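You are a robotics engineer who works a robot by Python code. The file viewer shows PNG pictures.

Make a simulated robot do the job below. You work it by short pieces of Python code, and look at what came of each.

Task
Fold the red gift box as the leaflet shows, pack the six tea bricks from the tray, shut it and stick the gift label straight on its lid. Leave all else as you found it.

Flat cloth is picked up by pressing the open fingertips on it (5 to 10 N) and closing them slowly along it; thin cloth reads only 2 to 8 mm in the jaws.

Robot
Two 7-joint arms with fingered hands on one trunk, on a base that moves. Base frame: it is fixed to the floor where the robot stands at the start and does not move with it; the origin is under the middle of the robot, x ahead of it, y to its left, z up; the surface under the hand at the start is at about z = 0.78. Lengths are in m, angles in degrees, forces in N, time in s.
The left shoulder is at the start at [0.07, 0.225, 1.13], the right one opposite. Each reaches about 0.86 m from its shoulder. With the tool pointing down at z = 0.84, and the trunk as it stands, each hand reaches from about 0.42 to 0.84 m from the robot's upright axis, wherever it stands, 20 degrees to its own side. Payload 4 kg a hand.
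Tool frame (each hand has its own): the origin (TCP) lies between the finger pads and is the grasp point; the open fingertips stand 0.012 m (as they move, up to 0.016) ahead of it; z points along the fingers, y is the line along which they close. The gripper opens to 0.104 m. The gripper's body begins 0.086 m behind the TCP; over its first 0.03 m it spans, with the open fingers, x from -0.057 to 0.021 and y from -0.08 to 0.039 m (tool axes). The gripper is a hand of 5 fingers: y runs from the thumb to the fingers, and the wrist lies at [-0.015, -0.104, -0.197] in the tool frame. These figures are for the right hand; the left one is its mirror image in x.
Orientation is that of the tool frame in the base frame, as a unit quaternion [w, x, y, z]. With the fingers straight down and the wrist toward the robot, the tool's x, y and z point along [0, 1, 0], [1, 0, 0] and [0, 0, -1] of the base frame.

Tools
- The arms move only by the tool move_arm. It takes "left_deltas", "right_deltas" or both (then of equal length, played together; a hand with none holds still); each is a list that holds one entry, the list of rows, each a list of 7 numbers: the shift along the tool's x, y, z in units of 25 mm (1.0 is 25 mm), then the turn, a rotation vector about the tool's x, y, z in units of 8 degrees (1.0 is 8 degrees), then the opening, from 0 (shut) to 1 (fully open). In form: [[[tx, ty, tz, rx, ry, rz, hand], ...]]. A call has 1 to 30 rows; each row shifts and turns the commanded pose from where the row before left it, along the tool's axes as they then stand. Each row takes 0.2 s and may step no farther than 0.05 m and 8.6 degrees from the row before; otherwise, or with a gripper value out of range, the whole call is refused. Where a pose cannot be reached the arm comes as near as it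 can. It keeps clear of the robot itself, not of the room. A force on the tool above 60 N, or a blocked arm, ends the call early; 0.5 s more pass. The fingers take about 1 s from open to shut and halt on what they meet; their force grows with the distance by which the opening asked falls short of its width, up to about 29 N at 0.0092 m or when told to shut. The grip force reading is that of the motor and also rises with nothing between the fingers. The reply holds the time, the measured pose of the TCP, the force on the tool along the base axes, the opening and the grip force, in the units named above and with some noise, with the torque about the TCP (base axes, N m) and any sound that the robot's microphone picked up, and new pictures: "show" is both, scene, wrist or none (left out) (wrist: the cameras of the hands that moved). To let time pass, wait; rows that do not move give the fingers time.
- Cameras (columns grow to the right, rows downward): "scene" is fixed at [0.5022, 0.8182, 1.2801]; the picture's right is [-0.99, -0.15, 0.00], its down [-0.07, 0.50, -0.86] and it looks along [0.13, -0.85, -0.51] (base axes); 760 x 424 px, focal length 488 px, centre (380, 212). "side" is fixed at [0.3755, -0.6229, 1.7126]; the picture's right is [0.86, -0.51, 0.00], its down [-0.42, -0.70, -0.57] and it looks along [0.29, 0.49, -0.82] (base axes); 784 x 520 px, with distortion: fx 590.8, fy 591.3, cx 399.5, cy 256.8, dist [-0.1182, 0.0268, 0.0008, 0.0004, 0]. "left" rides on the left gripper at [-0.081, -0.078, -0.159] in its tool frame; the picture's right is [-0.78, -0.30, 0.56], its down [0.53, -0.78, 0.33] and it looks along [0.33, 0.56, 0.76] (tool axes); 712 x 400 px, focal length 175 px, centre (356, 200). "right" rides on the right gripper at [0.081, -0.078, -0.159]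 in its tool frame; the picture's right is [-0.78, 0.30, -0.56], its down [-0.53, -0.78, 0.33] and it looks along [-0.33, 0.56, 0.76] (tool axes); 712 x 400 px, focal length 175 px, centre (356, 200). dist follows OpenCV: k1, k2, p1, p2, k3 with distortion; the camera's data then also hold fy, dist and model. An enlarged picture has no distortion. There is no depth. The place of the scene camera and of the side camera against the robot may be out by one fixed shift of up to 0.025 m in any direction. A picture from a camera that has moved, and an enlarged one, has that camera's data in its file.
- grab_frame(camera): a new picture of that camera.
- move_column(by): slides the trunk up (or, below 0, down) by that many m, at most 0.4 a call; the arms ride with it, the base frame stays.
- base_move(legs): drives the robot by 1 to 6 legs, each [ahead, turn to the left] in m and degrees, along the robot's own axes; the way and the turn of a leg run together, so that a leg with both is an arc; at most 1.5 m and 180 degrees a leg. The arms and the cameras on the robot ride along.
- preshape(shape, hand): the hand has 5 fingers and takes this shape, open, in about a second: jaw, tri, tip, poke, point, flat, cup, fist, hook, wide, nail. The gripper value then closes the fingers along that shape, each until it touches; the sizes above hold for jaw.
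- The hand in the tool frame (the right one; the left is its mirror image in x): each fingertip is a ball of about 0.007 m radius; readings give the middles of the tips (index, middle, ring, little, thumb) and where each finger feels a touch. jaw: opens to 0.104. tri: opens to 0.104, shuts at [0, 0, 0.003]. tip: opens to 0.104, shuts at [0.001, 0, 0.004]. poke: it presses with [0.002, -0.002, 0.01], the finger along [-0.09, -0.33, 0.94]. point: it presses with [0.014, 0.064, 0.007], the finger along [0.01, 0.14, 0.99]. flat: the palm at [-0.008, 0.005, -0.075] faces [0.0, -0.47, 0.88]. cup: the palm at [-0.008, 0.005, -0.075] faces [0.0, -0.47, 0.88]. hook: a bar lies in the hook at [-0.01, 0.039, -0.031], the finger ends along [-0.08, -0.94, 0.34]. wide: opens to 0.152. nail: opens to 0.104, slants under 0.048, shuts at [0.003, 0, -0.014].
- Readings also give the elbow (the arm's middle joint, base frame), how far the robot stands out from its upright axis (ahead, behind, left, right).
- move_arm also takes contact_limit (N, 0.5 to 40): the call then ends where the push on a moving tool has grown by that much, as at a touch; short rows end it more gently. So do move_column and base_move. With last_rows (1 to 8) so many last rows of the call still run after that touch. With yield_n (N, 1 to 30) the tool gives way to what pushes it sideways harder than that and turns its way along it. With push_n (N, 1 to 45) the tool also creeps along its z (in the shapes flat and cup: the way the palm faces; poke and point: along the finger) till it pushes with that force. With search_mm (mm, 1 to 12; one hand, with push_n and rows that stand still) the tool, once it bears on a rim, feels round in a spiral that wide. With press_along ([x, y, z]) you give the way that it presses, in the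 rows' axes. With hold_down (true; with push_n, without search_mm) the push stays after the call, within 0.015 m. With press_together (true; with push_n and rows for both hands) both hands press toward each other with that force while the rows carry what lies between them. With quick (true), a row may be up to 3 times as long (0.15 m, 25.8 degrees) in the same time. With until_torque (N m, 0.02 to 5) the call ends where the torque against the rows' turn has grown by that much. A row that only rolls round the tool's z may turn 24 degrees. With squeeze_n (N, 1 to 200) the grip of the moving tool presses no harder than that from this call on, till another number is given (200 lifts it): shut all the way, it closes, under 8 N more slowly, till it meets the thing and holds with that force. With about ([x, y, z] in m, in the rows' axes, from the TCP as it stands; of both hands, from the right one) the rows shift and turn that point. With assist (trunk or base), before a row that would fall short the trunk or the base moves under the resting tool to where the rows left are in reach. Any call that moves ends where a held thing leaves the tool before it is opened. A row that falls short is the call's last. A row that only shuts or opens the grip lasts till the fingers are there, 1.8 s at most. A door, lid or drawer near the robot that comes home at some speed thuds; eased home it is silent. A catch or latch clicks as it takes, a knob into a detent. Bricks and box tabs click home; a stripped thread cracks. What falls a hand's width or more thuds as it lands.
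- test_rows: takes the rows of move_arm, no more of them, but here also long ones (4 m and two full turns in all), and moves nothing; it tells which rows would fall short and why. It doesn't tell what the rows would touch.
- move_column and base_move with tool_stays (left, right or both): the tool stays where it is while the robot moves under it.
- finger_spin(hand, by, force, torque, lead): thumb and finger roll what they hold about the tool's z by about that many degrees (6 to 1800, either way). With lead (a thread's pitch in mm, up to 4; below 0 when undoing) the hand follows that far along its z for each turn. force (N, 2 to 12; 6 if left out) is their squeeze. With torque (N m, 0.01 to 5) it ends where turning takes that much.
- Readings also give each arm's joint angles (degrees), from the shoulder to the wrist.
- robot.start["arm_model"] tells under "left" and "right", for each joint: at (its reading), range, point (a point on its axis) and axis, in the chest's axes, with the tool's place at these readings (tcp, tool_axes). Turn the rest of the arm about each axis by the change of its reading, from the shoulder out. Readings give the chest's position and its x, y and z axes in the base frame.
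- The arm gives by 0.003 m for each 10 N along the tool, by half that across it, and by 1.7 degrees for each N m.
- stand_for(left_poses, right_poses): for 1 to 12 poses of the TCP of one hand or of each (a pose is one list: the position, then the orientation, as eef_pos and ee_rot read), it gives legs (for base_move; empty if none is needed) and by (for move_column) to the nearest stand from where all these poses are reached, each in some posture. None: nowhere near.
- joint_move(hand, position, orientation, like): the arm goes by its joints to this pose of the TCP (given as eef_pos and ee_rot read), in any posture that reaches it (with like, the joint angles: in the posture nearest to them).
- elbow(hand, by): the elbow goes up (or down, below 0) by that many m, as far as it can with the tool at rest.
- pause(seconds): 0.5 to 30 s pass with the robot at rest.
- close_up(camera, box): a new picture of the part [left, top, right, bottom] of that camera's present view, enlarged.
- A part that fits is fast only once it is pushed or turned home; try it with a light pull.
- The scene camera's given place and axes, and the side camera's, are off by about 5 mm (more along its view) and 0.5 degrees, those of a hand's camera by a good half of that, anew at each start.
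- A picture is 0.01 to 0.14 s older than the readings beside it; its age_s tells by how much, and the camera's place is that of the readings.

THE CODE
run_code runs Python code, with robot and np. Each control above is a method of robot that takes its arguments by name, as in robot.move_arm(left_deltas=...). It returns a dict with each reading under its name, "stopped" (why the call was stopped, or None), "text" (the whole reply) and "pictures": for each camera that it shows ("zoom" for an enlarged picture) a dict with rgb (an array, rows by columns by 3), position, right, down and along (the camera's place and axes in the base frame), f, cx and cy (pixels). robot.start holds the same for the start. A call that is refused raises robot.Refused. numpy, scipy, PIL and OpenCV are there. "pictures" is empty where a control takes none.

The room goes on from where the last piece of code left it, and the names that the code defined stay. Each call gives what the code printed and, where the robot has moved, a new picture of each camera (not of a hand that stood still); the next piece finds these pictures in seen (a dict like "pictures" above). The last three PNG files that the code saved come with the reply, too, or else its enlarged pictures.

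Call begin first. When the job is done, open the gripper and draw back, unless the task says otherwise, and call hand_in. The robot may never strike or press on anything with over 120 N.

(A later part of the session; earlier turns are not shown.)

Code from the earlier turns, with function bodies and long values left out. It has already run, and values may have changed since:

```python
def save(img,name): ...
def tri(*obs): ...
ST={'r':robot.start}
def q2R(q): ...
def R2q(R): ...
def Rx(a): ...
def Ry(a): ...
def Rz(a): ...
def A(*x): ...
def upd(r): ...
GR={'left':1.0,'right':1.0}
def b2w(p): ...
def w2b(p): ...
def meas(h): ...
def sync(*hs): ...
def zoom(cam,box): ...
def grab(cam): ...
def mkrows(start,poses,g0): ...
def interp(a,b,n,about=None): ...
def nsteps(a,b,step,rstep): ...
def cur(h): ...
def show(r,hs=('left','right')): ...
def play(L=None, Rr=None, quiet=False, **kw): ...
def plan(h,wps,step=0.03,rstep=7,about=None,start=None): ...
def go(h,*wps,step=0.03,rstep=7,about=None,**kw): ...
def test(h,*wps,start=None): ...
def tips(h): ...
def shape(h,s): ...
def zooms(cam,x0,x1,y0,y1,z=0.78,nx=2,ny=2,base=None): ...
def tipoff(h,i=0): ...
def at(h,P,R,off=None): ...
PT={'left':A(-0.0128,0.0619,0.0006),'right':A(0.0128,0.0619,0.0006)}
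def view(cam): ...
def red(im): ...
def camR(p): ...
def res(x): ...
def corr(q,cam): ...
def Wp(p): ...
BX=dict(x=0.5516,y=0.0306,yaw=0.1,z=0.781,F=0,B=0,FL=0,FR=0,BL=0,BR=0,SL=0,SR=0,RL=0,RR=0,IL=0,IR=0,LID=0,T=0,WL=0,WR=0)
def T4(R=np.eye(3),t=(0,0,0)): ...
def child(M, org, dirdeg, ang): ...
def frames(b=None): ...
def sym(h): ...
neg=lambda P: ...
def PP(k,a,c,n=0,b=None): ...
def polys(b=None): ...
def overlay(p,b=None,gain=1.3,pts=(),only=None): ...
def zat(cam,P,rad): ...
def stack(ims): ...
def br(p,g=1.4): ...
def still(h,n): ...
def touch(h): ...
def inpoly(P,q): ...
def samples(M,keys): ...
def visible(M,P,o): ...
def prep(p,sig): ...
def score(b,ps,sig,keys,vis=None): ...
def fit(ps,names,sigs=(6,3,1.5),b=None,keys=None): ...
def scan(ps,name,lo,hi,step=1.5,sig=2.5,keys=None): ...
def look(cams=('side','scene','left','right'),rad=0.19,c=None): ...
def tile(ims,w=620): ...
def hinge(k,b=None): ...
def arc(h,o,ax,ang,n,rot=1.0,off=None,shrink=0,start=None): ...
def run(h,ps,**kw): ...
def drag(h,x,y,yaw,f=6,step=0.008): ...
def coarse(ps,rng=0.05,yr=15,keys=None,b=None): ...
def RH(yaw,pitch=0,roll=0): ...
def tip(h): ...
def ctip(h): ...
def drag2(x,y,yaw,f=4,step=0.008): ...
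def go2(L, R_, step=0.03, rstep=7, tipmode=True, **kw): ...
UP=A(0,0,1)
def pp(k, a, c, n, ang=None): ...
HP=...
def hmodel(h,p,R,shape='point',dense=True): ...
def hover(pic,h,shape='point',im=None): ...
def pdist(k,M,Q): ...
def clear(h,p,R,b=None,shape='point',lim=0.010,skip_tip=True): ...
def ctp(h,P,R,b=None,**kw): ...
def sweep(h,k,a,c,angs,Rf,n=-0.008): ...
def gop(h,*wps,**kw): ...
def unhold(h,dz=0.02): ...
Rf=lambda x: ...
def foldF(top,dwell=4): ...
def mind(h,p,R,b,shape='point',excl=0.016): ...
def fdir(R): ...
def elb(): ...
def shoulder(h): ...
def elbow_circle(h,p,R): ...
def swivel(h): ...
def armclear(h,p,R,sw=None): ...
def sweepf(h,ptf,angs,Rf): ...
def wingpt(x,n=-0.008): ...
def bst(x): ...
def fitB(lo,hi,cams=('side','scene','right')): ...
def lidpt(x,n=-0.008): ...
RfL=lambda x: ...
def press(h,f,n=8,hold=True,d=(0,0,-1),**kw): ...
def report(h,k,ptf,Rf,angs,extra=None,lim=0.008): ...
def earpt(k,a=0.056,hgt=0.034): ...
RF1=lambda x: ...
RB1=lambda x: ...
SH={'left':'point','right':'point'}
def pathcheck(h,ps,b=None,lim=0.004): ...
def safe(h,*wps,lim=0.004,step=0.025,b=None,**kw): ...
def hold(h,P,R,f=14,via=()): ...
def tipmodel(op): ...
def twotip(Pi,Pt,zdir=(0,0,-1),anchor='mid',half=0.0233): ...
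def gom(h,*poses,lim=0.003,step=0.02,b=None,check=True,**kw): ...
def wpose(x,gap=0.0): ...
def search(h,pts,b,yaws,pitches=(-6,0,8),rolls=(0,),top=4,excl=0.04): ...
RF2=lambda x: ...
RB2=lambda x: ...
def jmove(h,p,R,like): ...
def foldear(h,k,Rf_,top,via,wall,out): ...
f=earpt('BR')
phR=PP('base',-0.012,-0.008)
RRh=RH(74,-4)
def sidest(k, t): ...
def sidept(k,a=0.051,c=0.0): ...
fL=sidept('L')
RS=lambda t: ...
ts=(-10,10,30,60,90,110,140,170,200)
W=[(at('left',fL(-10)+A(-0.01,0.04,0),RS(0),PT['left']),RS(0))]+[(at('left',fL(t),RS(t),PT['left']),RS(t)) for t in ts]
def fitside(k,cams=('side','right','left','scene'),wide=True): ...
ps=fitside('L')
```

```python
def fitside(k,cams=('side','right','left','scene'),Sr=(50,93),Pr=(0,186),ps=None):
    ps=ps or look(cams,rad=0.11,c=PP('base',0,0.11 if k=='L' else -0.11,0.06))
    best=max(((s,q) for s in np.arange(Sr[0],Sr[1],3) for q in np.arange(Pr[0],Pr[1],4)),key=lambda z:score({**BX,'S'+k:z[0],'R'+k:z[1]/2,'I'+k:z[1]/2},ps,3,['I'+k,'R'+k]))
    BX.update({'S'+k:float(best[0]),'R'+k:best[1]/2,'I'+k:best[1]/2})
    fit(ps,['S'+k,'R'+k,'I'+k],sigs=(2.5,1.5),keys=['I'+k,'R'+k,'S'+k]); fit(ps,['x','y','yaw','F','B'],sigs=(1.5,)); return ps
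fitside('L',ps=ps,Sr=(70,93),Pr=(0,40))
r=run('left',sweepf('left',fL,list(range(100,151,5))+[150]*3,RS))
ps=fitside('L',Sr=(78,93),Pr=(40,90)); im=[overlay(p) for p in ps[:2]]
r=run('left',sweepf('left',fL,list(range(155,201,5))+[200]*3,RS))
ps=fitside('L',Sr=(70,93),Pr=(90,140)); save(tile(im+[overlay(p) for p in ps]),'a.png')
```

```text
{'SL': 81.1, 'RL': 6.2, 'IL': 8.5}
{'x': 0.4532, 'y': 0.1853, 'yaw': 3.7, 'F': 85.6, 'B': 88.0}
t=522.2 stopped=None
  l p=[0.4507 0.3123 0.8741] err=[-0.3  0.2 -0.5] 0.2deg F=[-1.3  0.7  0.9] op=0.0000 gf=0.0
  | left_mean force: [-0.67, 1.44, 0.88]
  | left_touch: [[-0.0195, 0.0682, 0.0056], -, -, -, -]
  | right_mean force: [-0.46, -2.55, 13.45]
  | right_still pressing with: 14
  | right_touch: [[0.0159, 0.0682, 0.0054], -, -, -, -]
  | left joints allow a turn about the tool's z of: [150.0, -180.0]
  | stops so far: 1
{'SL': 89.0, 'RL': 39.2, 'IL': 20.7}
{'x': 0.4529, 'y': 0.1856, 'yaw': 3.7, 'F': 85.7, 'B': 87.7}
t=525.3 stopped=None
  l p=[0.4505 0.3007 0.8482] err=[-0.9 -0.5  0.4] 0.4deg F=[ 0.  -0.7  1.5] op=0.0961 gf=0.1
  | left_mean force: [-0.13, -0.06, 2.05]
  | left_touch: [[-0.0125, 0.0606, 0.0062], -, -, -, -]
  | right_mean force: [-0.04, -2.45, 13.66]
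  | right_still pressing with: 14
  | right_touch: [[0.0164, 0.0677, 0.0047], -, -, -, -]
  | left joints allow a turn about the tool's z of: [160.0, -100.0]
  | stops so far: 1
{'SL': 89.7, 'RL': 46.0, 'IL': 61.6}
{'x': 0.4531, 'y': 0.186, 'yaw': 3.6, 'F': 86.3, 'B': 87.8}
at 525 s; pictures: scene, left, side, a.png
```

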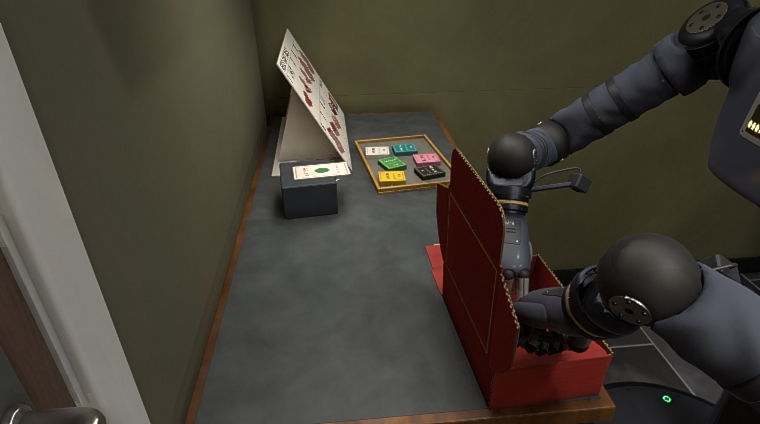

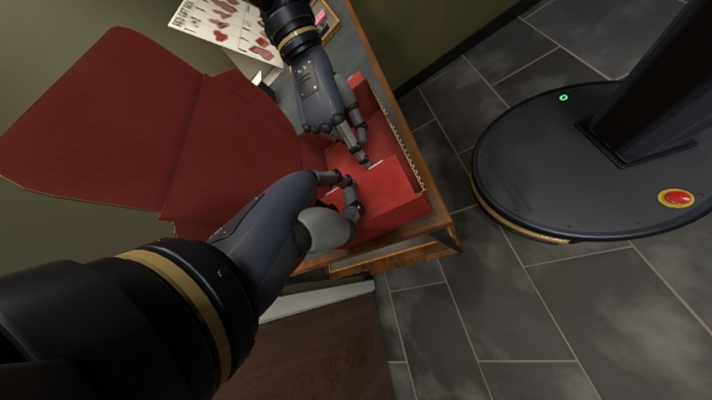

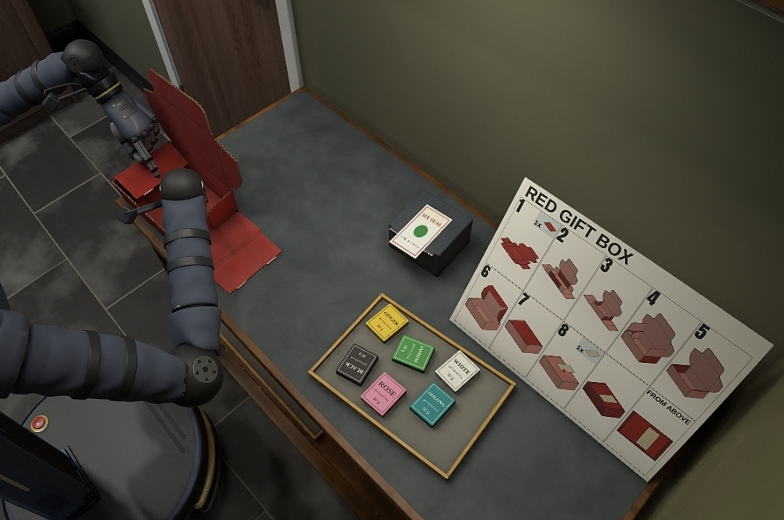

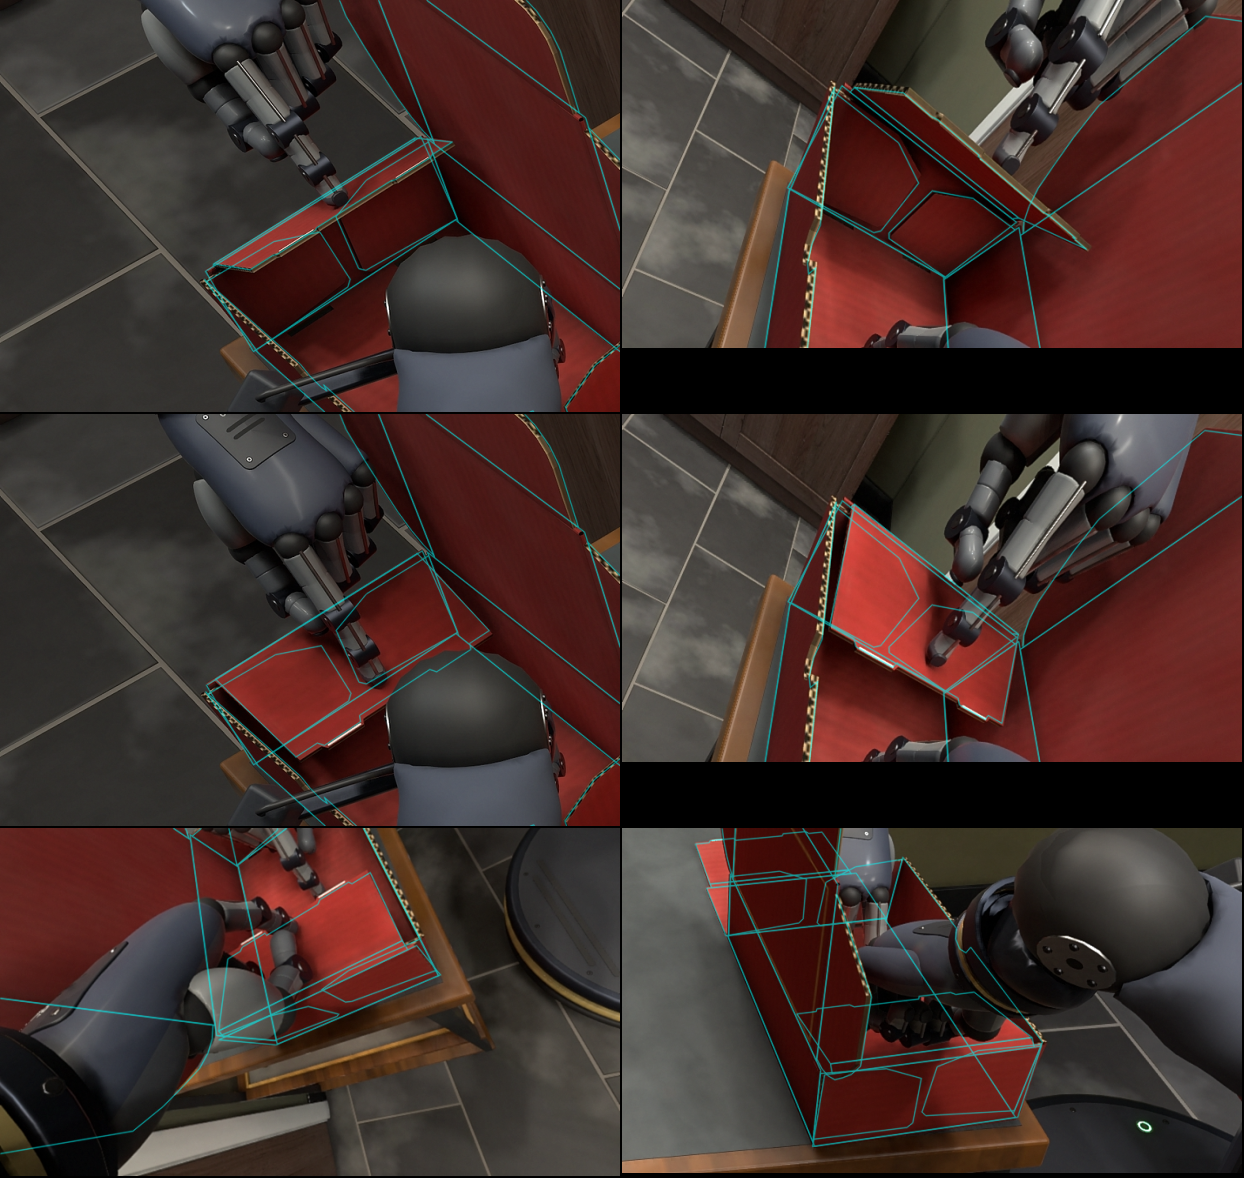

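```python
RS=lambda t: RH(np.interp(t,[0,60],[-72,-80]),np.interp(t,[0,50,110,200,222],[52,48,25,-4,-24]))
for t in (210,222): print(t,ctp('left',fL(t),RS(t),sidest('L',t),lim=0.012))
r=run('left',sweepf('left',fL,list(range(204,222,3))+[222]*3,RS))
ps=fitside('L',Sr=(70,93),Pr=(110,150)); im=[overlay(p) for p in ps[:2]]
r=upd(robot.pause(seconds=14)); print(r['left_mean force'])
r=run('left',sweepf('left',fL,list(range(216,130,-6)),RS),quiet=True)
gop('left',(ctip('left')+A(0,0.03,0.04),),quiet=True)
ps=fitside('L',Sr=(55,93),Pr=(50,130)); save(tile(im+[overlay(p) for p in ps]),'a.png')
```

```text
210 {'IL:idx': 6.6, 'LID:palm': 6.8, 'WL:palm': 9.3}
222 {'IL:idx': 6.5, 'LID:palm': 4.3}
t=527.2 stopped=None
  l p=[0.4526 0.3015 0.8498] err=[ 0.4 -1.5  0.4] 0.2deg F=[ 0.7 -2.   2.5] op=0.0000 gf=0.0
  | left_mean force: [0.61, -0.79, 1.92]
  | left_touch: [[-0.0137, 0.0604, 0.0049], -, -, -, -]
  | right_mean force: [-0.2, -2.4, 13.7]
  | right_still pressing with: 14
  | right_touch: [[0.0163, 0.0673, 0.0049], -, -, -, -]
  | left joints allow a turn about the tool's z of: [160.0, -80.0]
  | stops so far: 1
{'SL': 88.9, 'RL': 54.8, 'IL': 71.7}
{'x': 0.4527, 'y': 0.1862, 'yaw': 3.6, 'F': 87.1, 'B': 87.7}
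[0.1, -0.68, 1.12]
{'SL': 68.4, 'RL': 57.2, 'IL': 38.1}
{'x': 0.4531, 'y': 0.1862, 'yaw': 3.6, 'F': 87.9, 'B': 87.9}
at 545 s; pictures: scene, left, side, a.png
```

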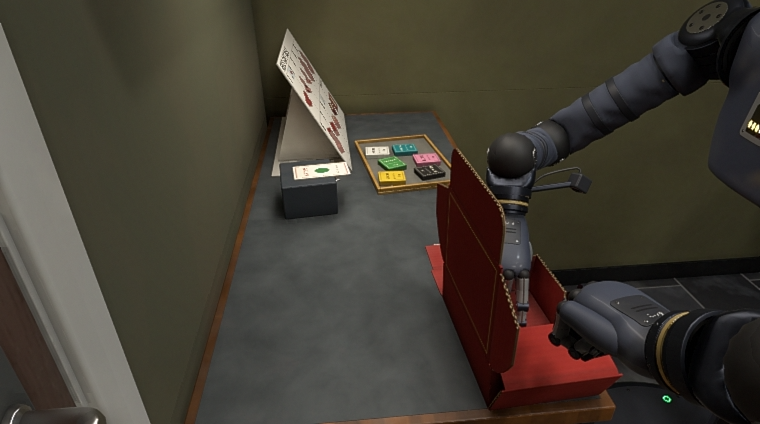

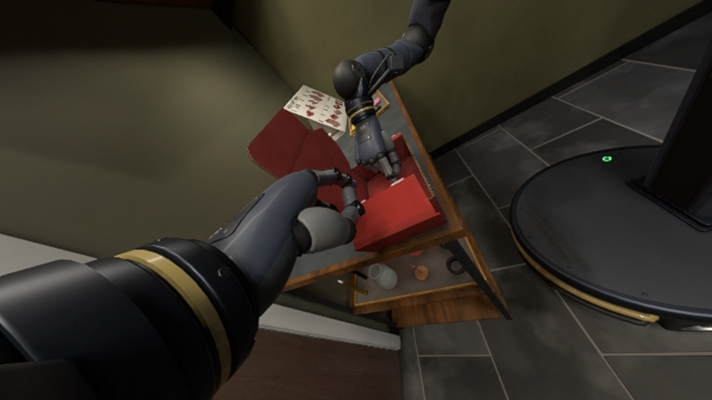

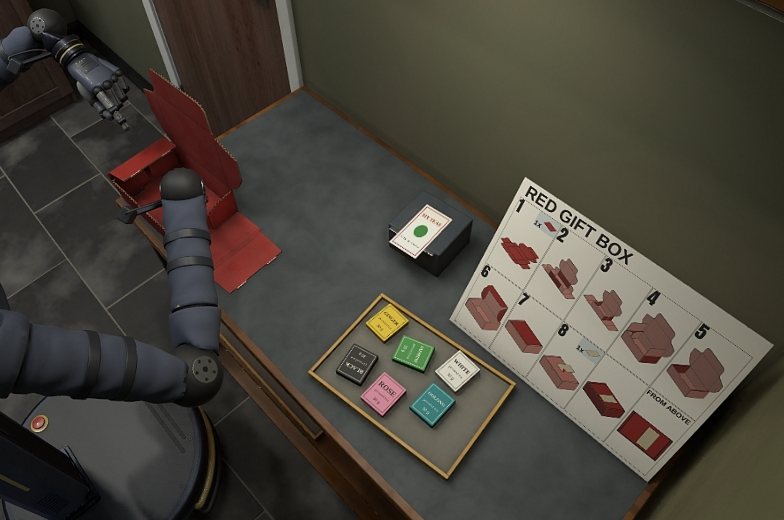

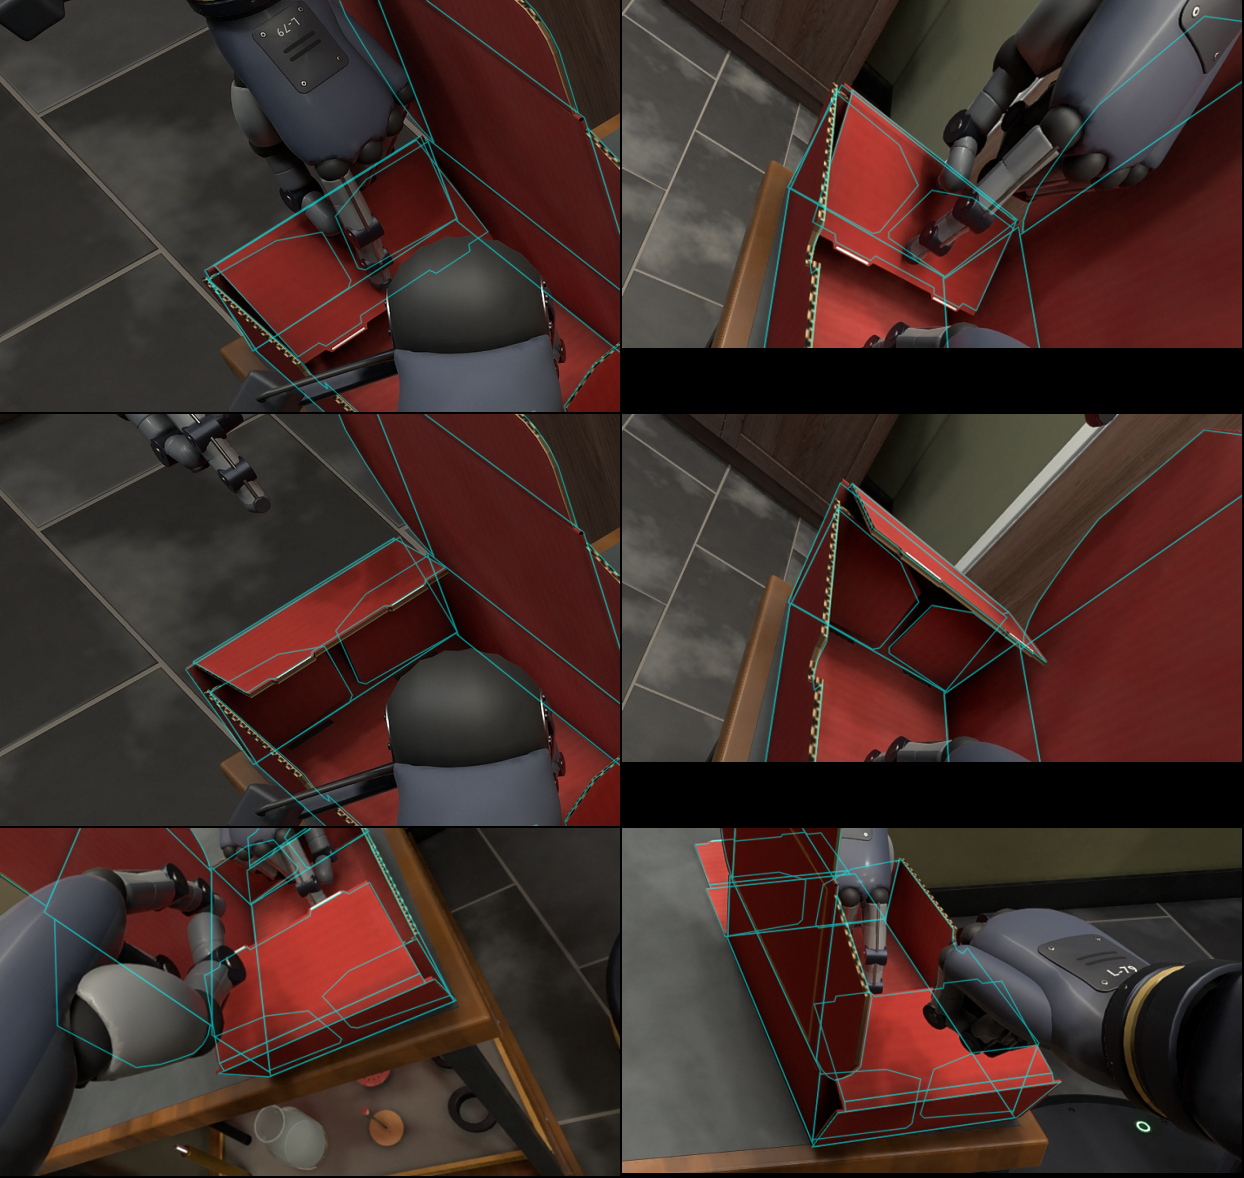

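```python
safe('left',(ctip('left')+A(-0.02,0.06,0.04),RH(-86.4,20)))
shape('left','jaw'); go('left',(None,None,0.62),quiet=True); r=go('left',(None,None,0.62),quiet=True); sync('left'); print(r['left_fingertips'],r['left_opening'])
def jawmodel(op):
    y=op/2+0.007
    ch=[list(c) for c in HP['point']]
    for i,(x0,x1,zt) in enumerate(((0.012,0.006,0.004),(-0.010,-0.011,0.004),(-0.030,-0.028,0.0),(-0.047,-0.043,-0.015))):
        m=ch[i][0]; ch[i]=[m,((x0+x1)/2,0.030+0.5*y-(0.005 if i==3 else 0),-0.043+zt,0.009),(x1,0.014+0.8*y,-0.019+zt,0.008),(x1,y,zt,0.007)]
    ch[4]=tipmodel(op)[4]
    return ch
def setjaw(h,op): HP['jaw']=jawmodel(op); SH[h]='jaw'
def rollpose(k,S,psi,zt,gap=0.0,a=0.046,xo=-0.011):
    b={**BX,'S'+k:S,'R'+k:psi/2,'I'+k:psi/2}; s=1 if k=='L' else -1
    Pi=PP('I'+k,a,-s*xo,-0.008-gap,b);Pt=PP('S'+k,zt,-s*xo,-0.0095-gap,b)
    p,R=twotip(Pi,Pt); op=np.linalg.norm(Pi-Pt)-0.0155
    return p,R,op,b
KEY=[(68,95,0.050,0.008),(80,95,0.050,0.003),(90,97,0.050,0),(90,115,0.046,0),(90,135,0.041,0),(90,150,0.035,0),(90,165,0.029,0),(90,180,0.024,0)]
W=[]
for S,psi,zt,gp in KEY:
    p,R,op,b=rollpose('L',S,psi,zt,gp); setjaw('left',op); W.append((p,R,op/0.104))
    print(S,psi,p.round(3),R[:,1].round(2),round(op,4),clear('left',p,R,b,shape='jaw',lim=0.008))
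print(test('left',*W)[:300])
setjaw('left',r['left_opening']); p,R=meas('left')
save(tile([hover(zat(c,p+R@A(0,0,-0.04),0.07),'left','jaw') for c in ('side','right')],700),'a.png')
```

```text
[[-0.006, 0.038, 0.0033], [0.0114, 0.0401, 0.004], [0.0268, 0.0395, 0.0005], [0.0417, 0.0414, -0.0117], [0.0005, -0.0399, 0.0032]] 0.0645
68 95 [0.435 0.306 0.852] [ 0.04 -0.66  0.75] 0.0617 {'IL:idx': 7.4}
80 95 [0.436 0.288 0.851] [ 0.05 -0.82  0.57] 0.0547 {'SL:thumb': 3.6, 'IL:idx': 2.4}
90 97 [0.437 0.274 0.847] [ 0.06 -0.92  0.38] 0.05 {'FL:thumb': 6.4, 'SL:thumb': 0.5, 'IL:idx': -0.6}
90 115 [0.437 0.274 0.837] [ 0.06 -0.97  0.22] 0.0456 {'FL:thumb': 6.3, 'SL:thumb': 0.4, 'IL:idx': -0.7}
90 135 [0.436 0.277 0.827] [ 0.06 -1.    0.05] 0.0378 {'FL:thumb': 6.1, 'SL:thumb': 0.3, 'IL:mid': -0.8}
90 150 [0.436 0.28  0.819] [ 0.06 -1.   -0.02] 0.0297 {'FL:thumb': 6.1, 'SL:thumb': 0.2, 'IL:idx': -0.8}
90 165 [0.436 0.285 0.813] [ 0.06 -1.   -0.06] 0.0196 {'FL:thumb': 6.0, 'SL:thumb': 0.2, 'IL:mid': -0.8}
90 180 [0.435 0.291 0.808] [ 0.06 -1.   -0.07] 0.0081 {'FL:idx': -0.3, 'BL:ring': 4.8, 'SL:thumb': 0.2, 'IL:mid': -0.8}
every row is in reach
left fingertips at the last pose, as now bent (base frame): [[0.36, 0.346, 0.803], [0.377, 0.35, 0.803], [0.392, 0.355, 0.806], [0.407, 0.357, 0.819], [0.343, 0.423, 0.809]]
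at 549 s; pictures: scene, right, left, side, a.png
```

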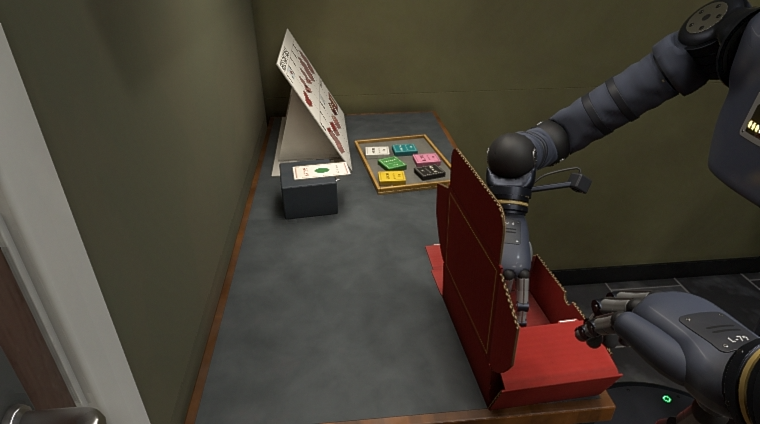

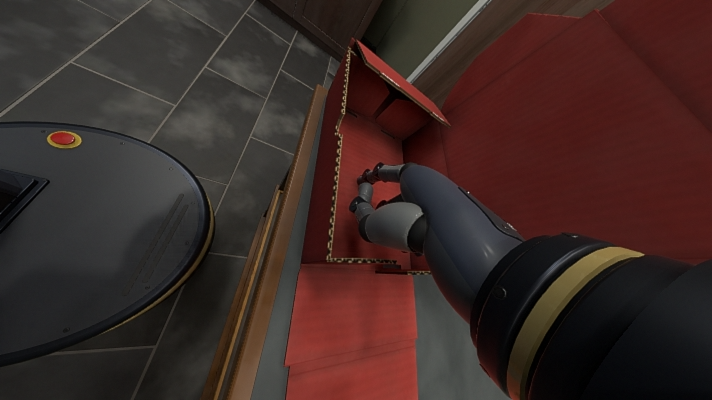

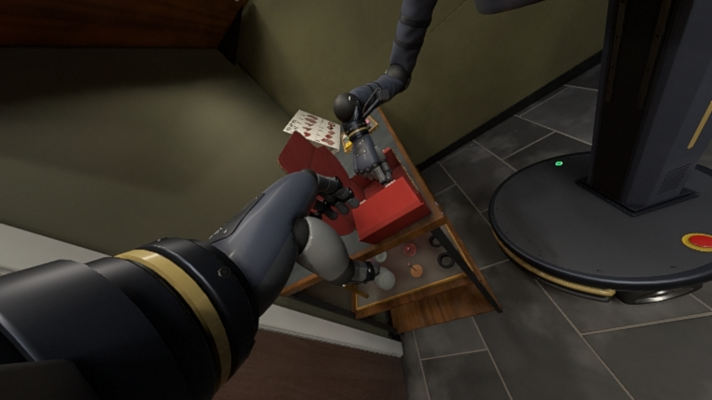

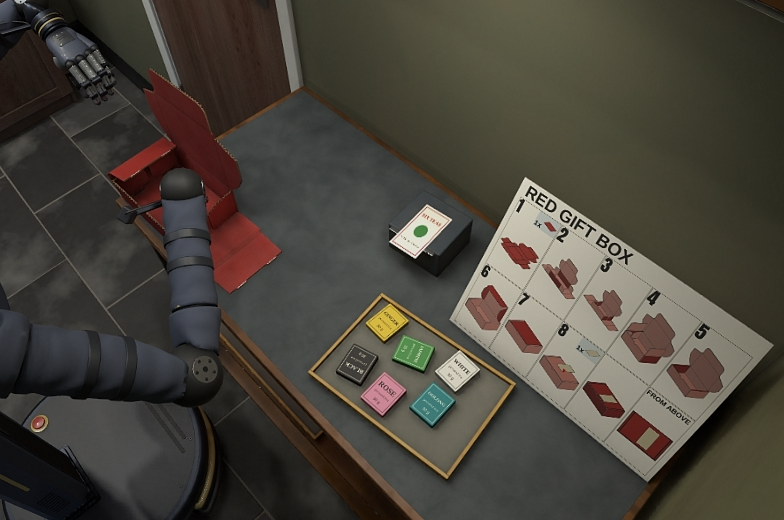

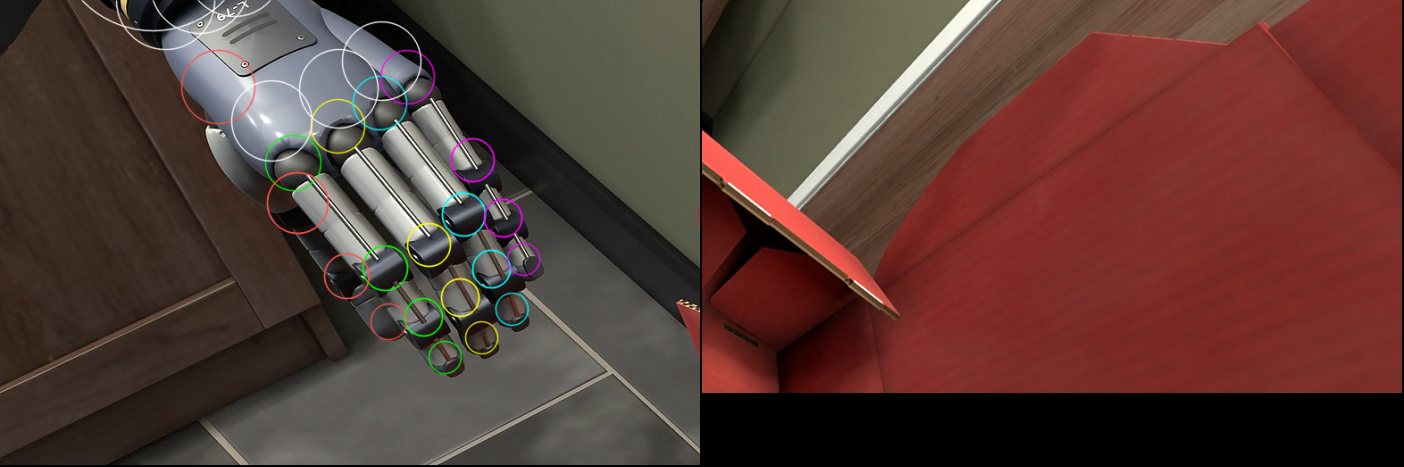

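```python
def rollseq(k,keys,g0,n=3):
    seq=[];g=g0
    for a,b_ in zip(keys[:-1],keys[1:]):
        for t in np.arange(1,n+1)/n:
            q=np.array(a)+(np.array(b_)-np.array(a))*t;p,R,op,_=rollpose(k,*q)
            if abs(op-g*0.104)>=0.0033: g=op/0.104
            seq.append((p,R,g))
    return seq
p,R,op,_=rollpose('L',*KEY[1]); out=frames()['base'][:3,1]
go('left',(None,None,op/0.104),quiet=True); setjaw('left',op)
p1=p+out*0.020+0.012*UP; print(clear('left',p1,R,shape='jaw',lim=0.015))
gom('left',(p1+out*0.04+0.03*UP,R),(p1,R),lim=0.002)
go('left',(p,R),step=0.005,quiet=True)
seq=rollseq('L',KEY[1:6],GR['left'],4)
r=run('left',seq+[seq[-1]]*3,squeeze_n=15)
ps=fitside('L',Sr=(80,93),Pr=(120,175)); save(tile([overlay(p) for p in ps]),'a.png')
```

```text
{'SL:thumb': 7.5, 'RL:thumb': 7.5, 'IL:idx': 10.2}
t=555.5 stopped=stopped in row 6 (left hand): the held thing left the tool; the commanded pose is now the measured one
  l p=[0.4374 0.276  0.8488] err=[ 1.3 -4.4 29.5] 23.1deg F=[ 0.5 -0.1  0.4] op=0.0523 gf=0.0
  | left_touch: [-, [0.0078, 0.0321, 0.0125], -, -, -]
  | right_still pressing with: 14
  | right_touch: [[0.0166, 0.0669, 0.0053], -, -, -, -]
  | left joints allow a turn about the tool's z of: [140.0, -130.0]
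  | stops so far: 1
  | stopped in row 6 (left hand): the held thing left the tool; the commanded pose is now the measured one
{'SL': 83.7, 'RL': 50.6, 'IL': 52.1}
{'x': 0.4532, 'y': 0.1866, 'yaw': 3.6, 'F': 88.0, 'B': 87.8}
at 556 s; pictures: scene, right, left, side, a.png
```

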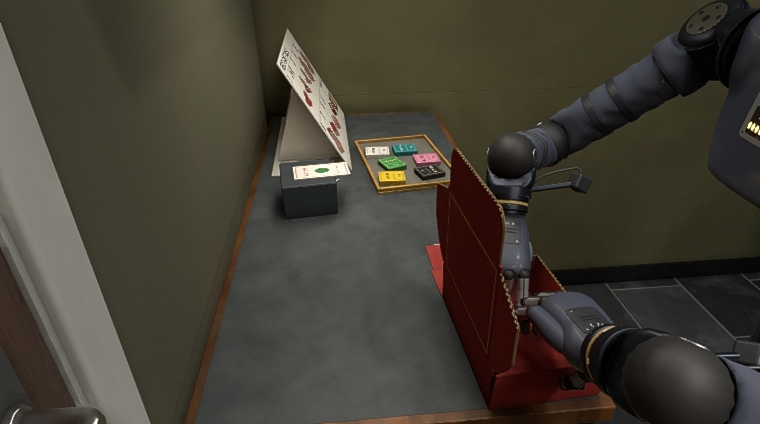

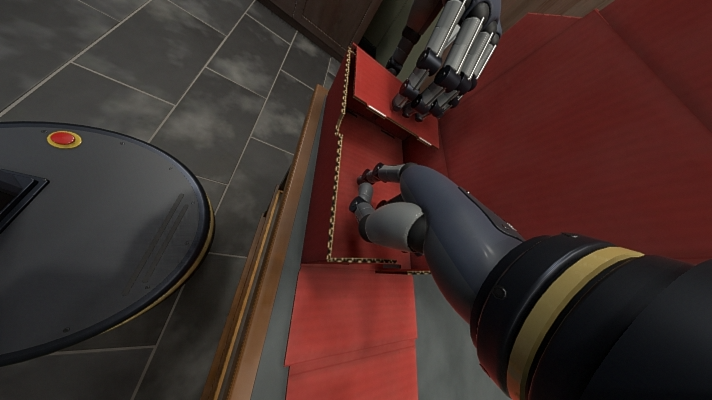

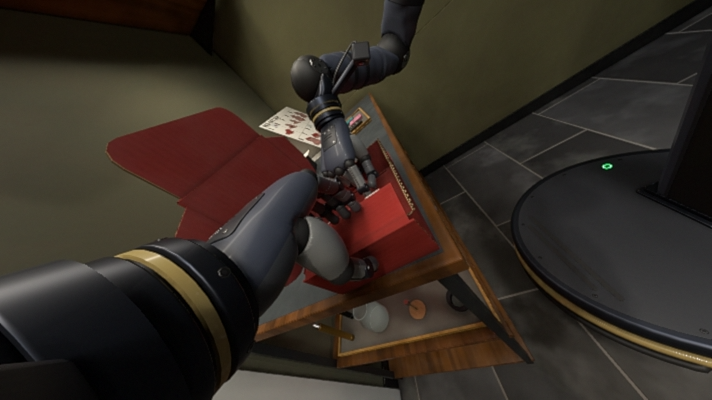

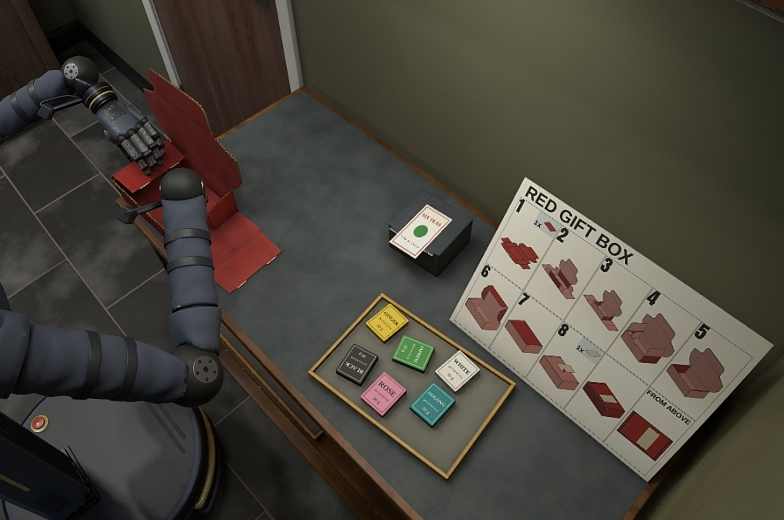

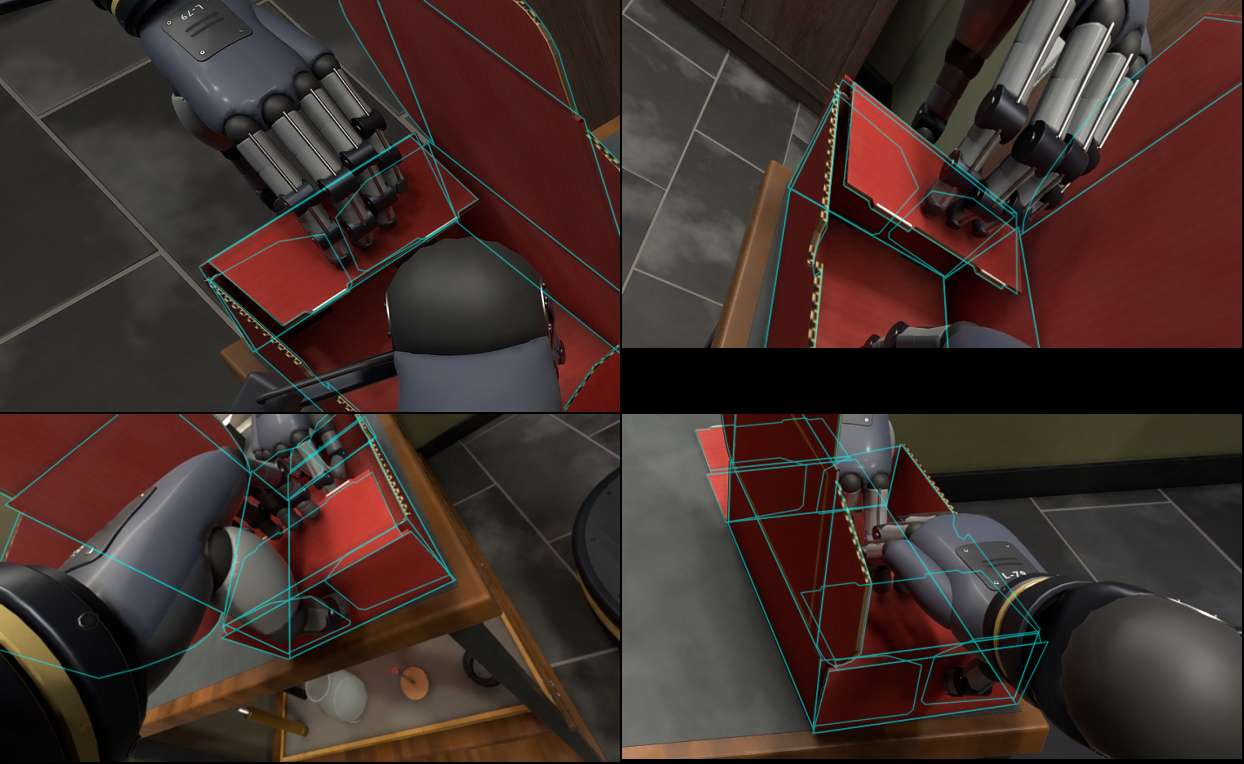

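```python
print(ST['r']['left_fingertips'])
sync('left'); GR['left']=ST['r']['left_opening']/0.104
def runall(h,seq,chunk=4,**kw):
    i=0
    while i<len(seq):
        part=seq[i:i+chunk]
        pre=interp(cur(h),(part[0][0],part[0][1],GR[h]),nsteps(cur(h),part[0],0.006,5))[:-1]
        r=run(h,pre+part,quiet=True,**kw)
        if r['stopped'] and 'held thing' not in r['stopped']: return r
        if r['stopped']:
            pre=interp(cur(h),part[-1],nsteps(cur(h),part[-1],0.003,3)); pre=[(a,b_,part[-1][2]) for a,b_,_ in pre]; r=run(h,pre,quiet=True,**kw)
        i+=chunk
        print(i,'op %.4f ask %.4f gf %.1f'%(r[h+'_opening'],GR[h]*0.104,r[h+'_grip_force']),b2w(r[h+'_force']).round(1),[None if t is None else 1 for t in (r.get(h+'_touch') or [])],[l for l in r['text'].split('\n') if 'sound' in l or 'click' in l or 'heard' in l])
    return r
seq=rollseq('L',KEY[2:6],GR['left'],4)
r=runall('left',seq)
print(r['left_fingertips'])
ps=fitside('L',Sr=(80,93),Pr=(100,175)); save(tile([overlay(p) for p in ps]),'a.png')
```

```text
[[-0.0055, 0.0326, 0.0043], [0.0105, 0.0331, 0.0042], [0.027, 0.0335, 0.0011], [0.043, 0.035, -0.0127], [0.0, -0.0347, 0.0033]]
4 op 0.0403 ask 0.0481 gf 1.5 [-0.7  2.   2.4] [1, 1, None, None, 1] []
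8 op 0.0394 ask 0.0401 gf 0.0 [-0.4 -0.2  2.8] [1, 1, 1, None, None] []
12 op 0.0303 ask 0.0319 gf 5.7 [-0.4 -0.1  2. ] [1, 1, None, None, 1] []
[[-0.006, 0.021, 0.0044], [0.0114, 0.0217, 0.0042], [0.0278, 0.021, 0.0002], [0.0423, 0.0198, -0.0124], [0.0003, -0.0205, 0.0022]]
{'SL': 89.2, 'RL': 53.3, 'IL': 87.1}
{'x': 0.4528, 'y': 0.1869, 'yaw': 3.6, 'F': 88.0, 'B': 87.6}
at 559 s; pictures: scene, left, side, a.png
```

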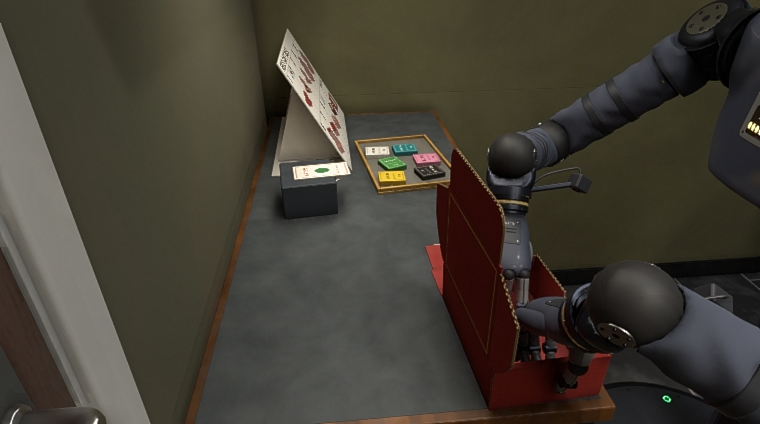

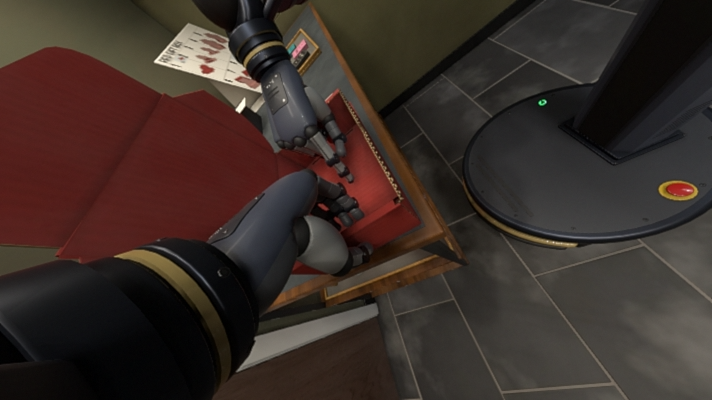

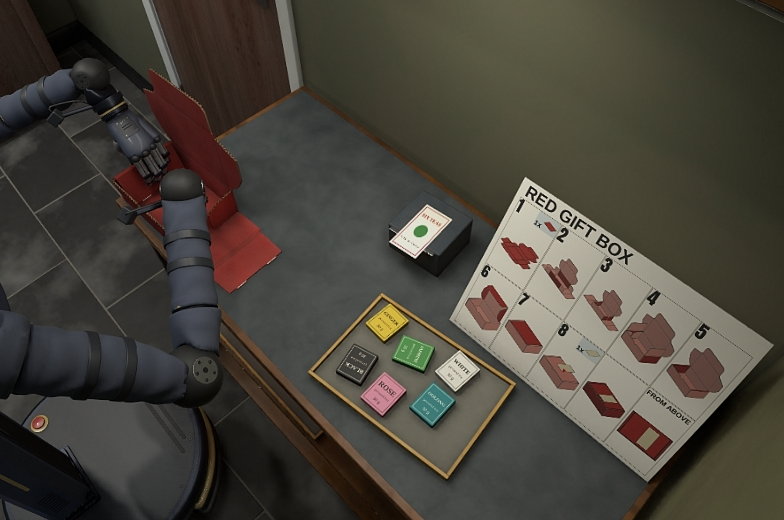

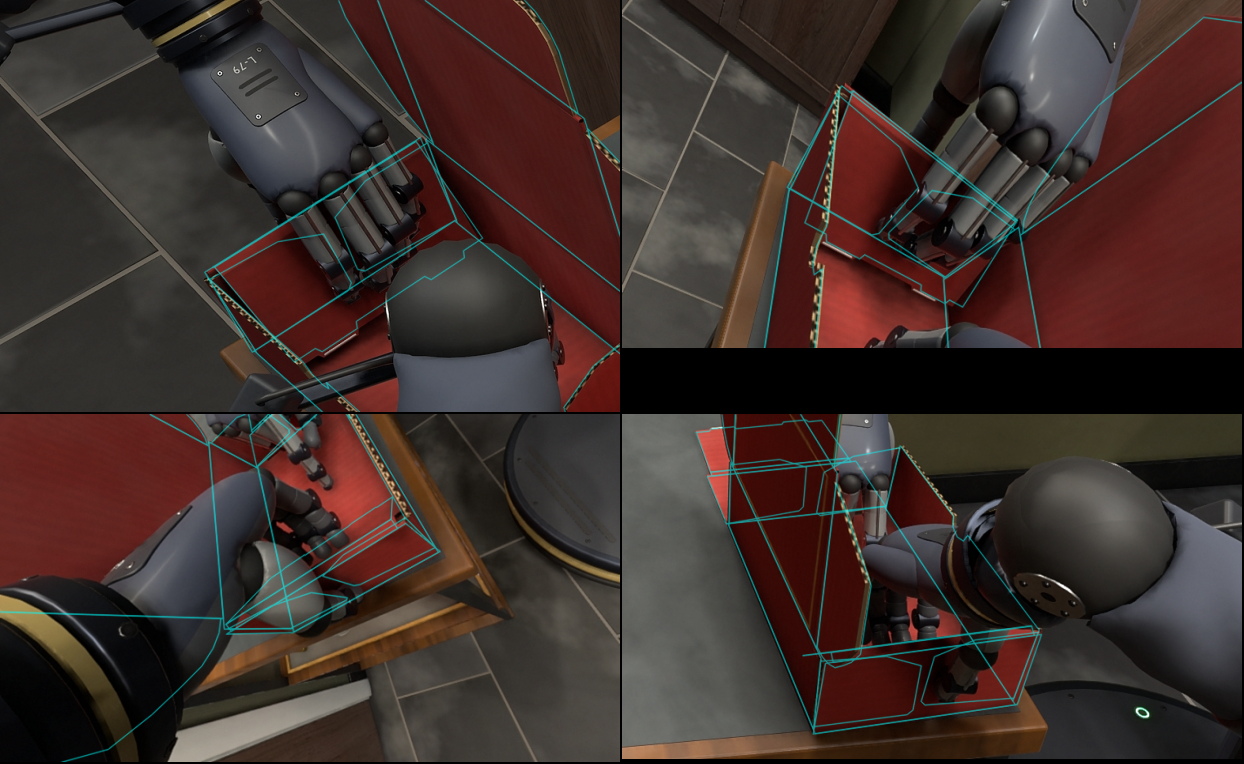

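```python
seq=rollseq('L',KEY[5:8],GR['left'],4)
r=runall('left',seq,chunk=2)
r=go('left',(None,None,0.0)); r=run('left',still('left',4)); print(r['left_fingertips'])
ps=[zat('right',PP('base',0,0.1,0.015),0.05),zat('side',PP('base',0,0.1,0.03),0.07)]
save(stack([br(p,1.8) for p in ps]),'a.png')
```

```text
2 op 0.0264 ask 0.0274 gf 0.2 [-0.4 -1.3  2.9] [1, 1, None, None, None] []
4 op 0.0240 ask 0.0223 gf 7.1 [-0.4 -2.3  5. ] [1, 1, 1, None, 1] []
6 op 0.0208 ask 0.0169 gf 14.3 [-0.5 -4.1  8.6] [1, 1, 1, None, 1] []
8 op 0.0203 ask 0.0111 gf 15.3 [ 0.3 -7.5 12.3] [1, 1, 1, None, 1] []
t=563.2 stopped=None
  l p=[0.4367 0.2858 0.8133] err=[ 1.6 -5.9  5.4] 0.9deg F=[ 0.  -7.8 10.9] op=0.0204 gf=15.7
  | left_mean force: [1.49, -7.41, 11.74]
  | left_touch: [[-0.0057, 0.0146, 0.0054], [0.0122, 0.0166, 0.0069], [0.0275, 0.0121, 0.0025], -, [0.0001, -0.009, 0.0021]]
  | right_mean force: [0.29, -0.53, 13.53]
  | right_still pressing with: 14
  | right_touch: [[0.0162, 0.0679, 0.0047], -, -, -, -]
  | left joints allow a turn about the tool's z of: [150.0, -140.0]
  | stops so far: 1
t=564.3 stopped=None
  l p=[0.4367 0.286  0.8132] err=[ 1.5 -5.7  5.3] 0.9deg F=[ 0.9 -8.8 11.1] op=0.0208 gf=14.8
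  | left_mean force: [2.27, -7.56, 11.25]
  | left_touch: [[-0.0061, 0.0148, 0.0065], [0.0106, 0.0162, 0.0069], [0.0266, 0.0145, 0.0019], -, [0.0001, -0.0093, 0.0021]]
  | right_mean force: [0.16, 0.37, 13.39]
  | right_still pressing with: 14
  | right_touch: [[0.0167, 0.0673, 0.0048], -, -, -, -]
  | left joints allow a turn about the tool's z of: [150.0, -140.0]
  | stops so far: 1
[[-0.0056, 0.0186, 0.004], [0.0112, 0.02, 0.0047], [0.0267, 0.0188, -0.0001], [0.0428, 0.0158, -0.0123], [-0.0004, -0.0141, 0.0018]]
at 564 s; pictures: scene, left, side, a.png
```

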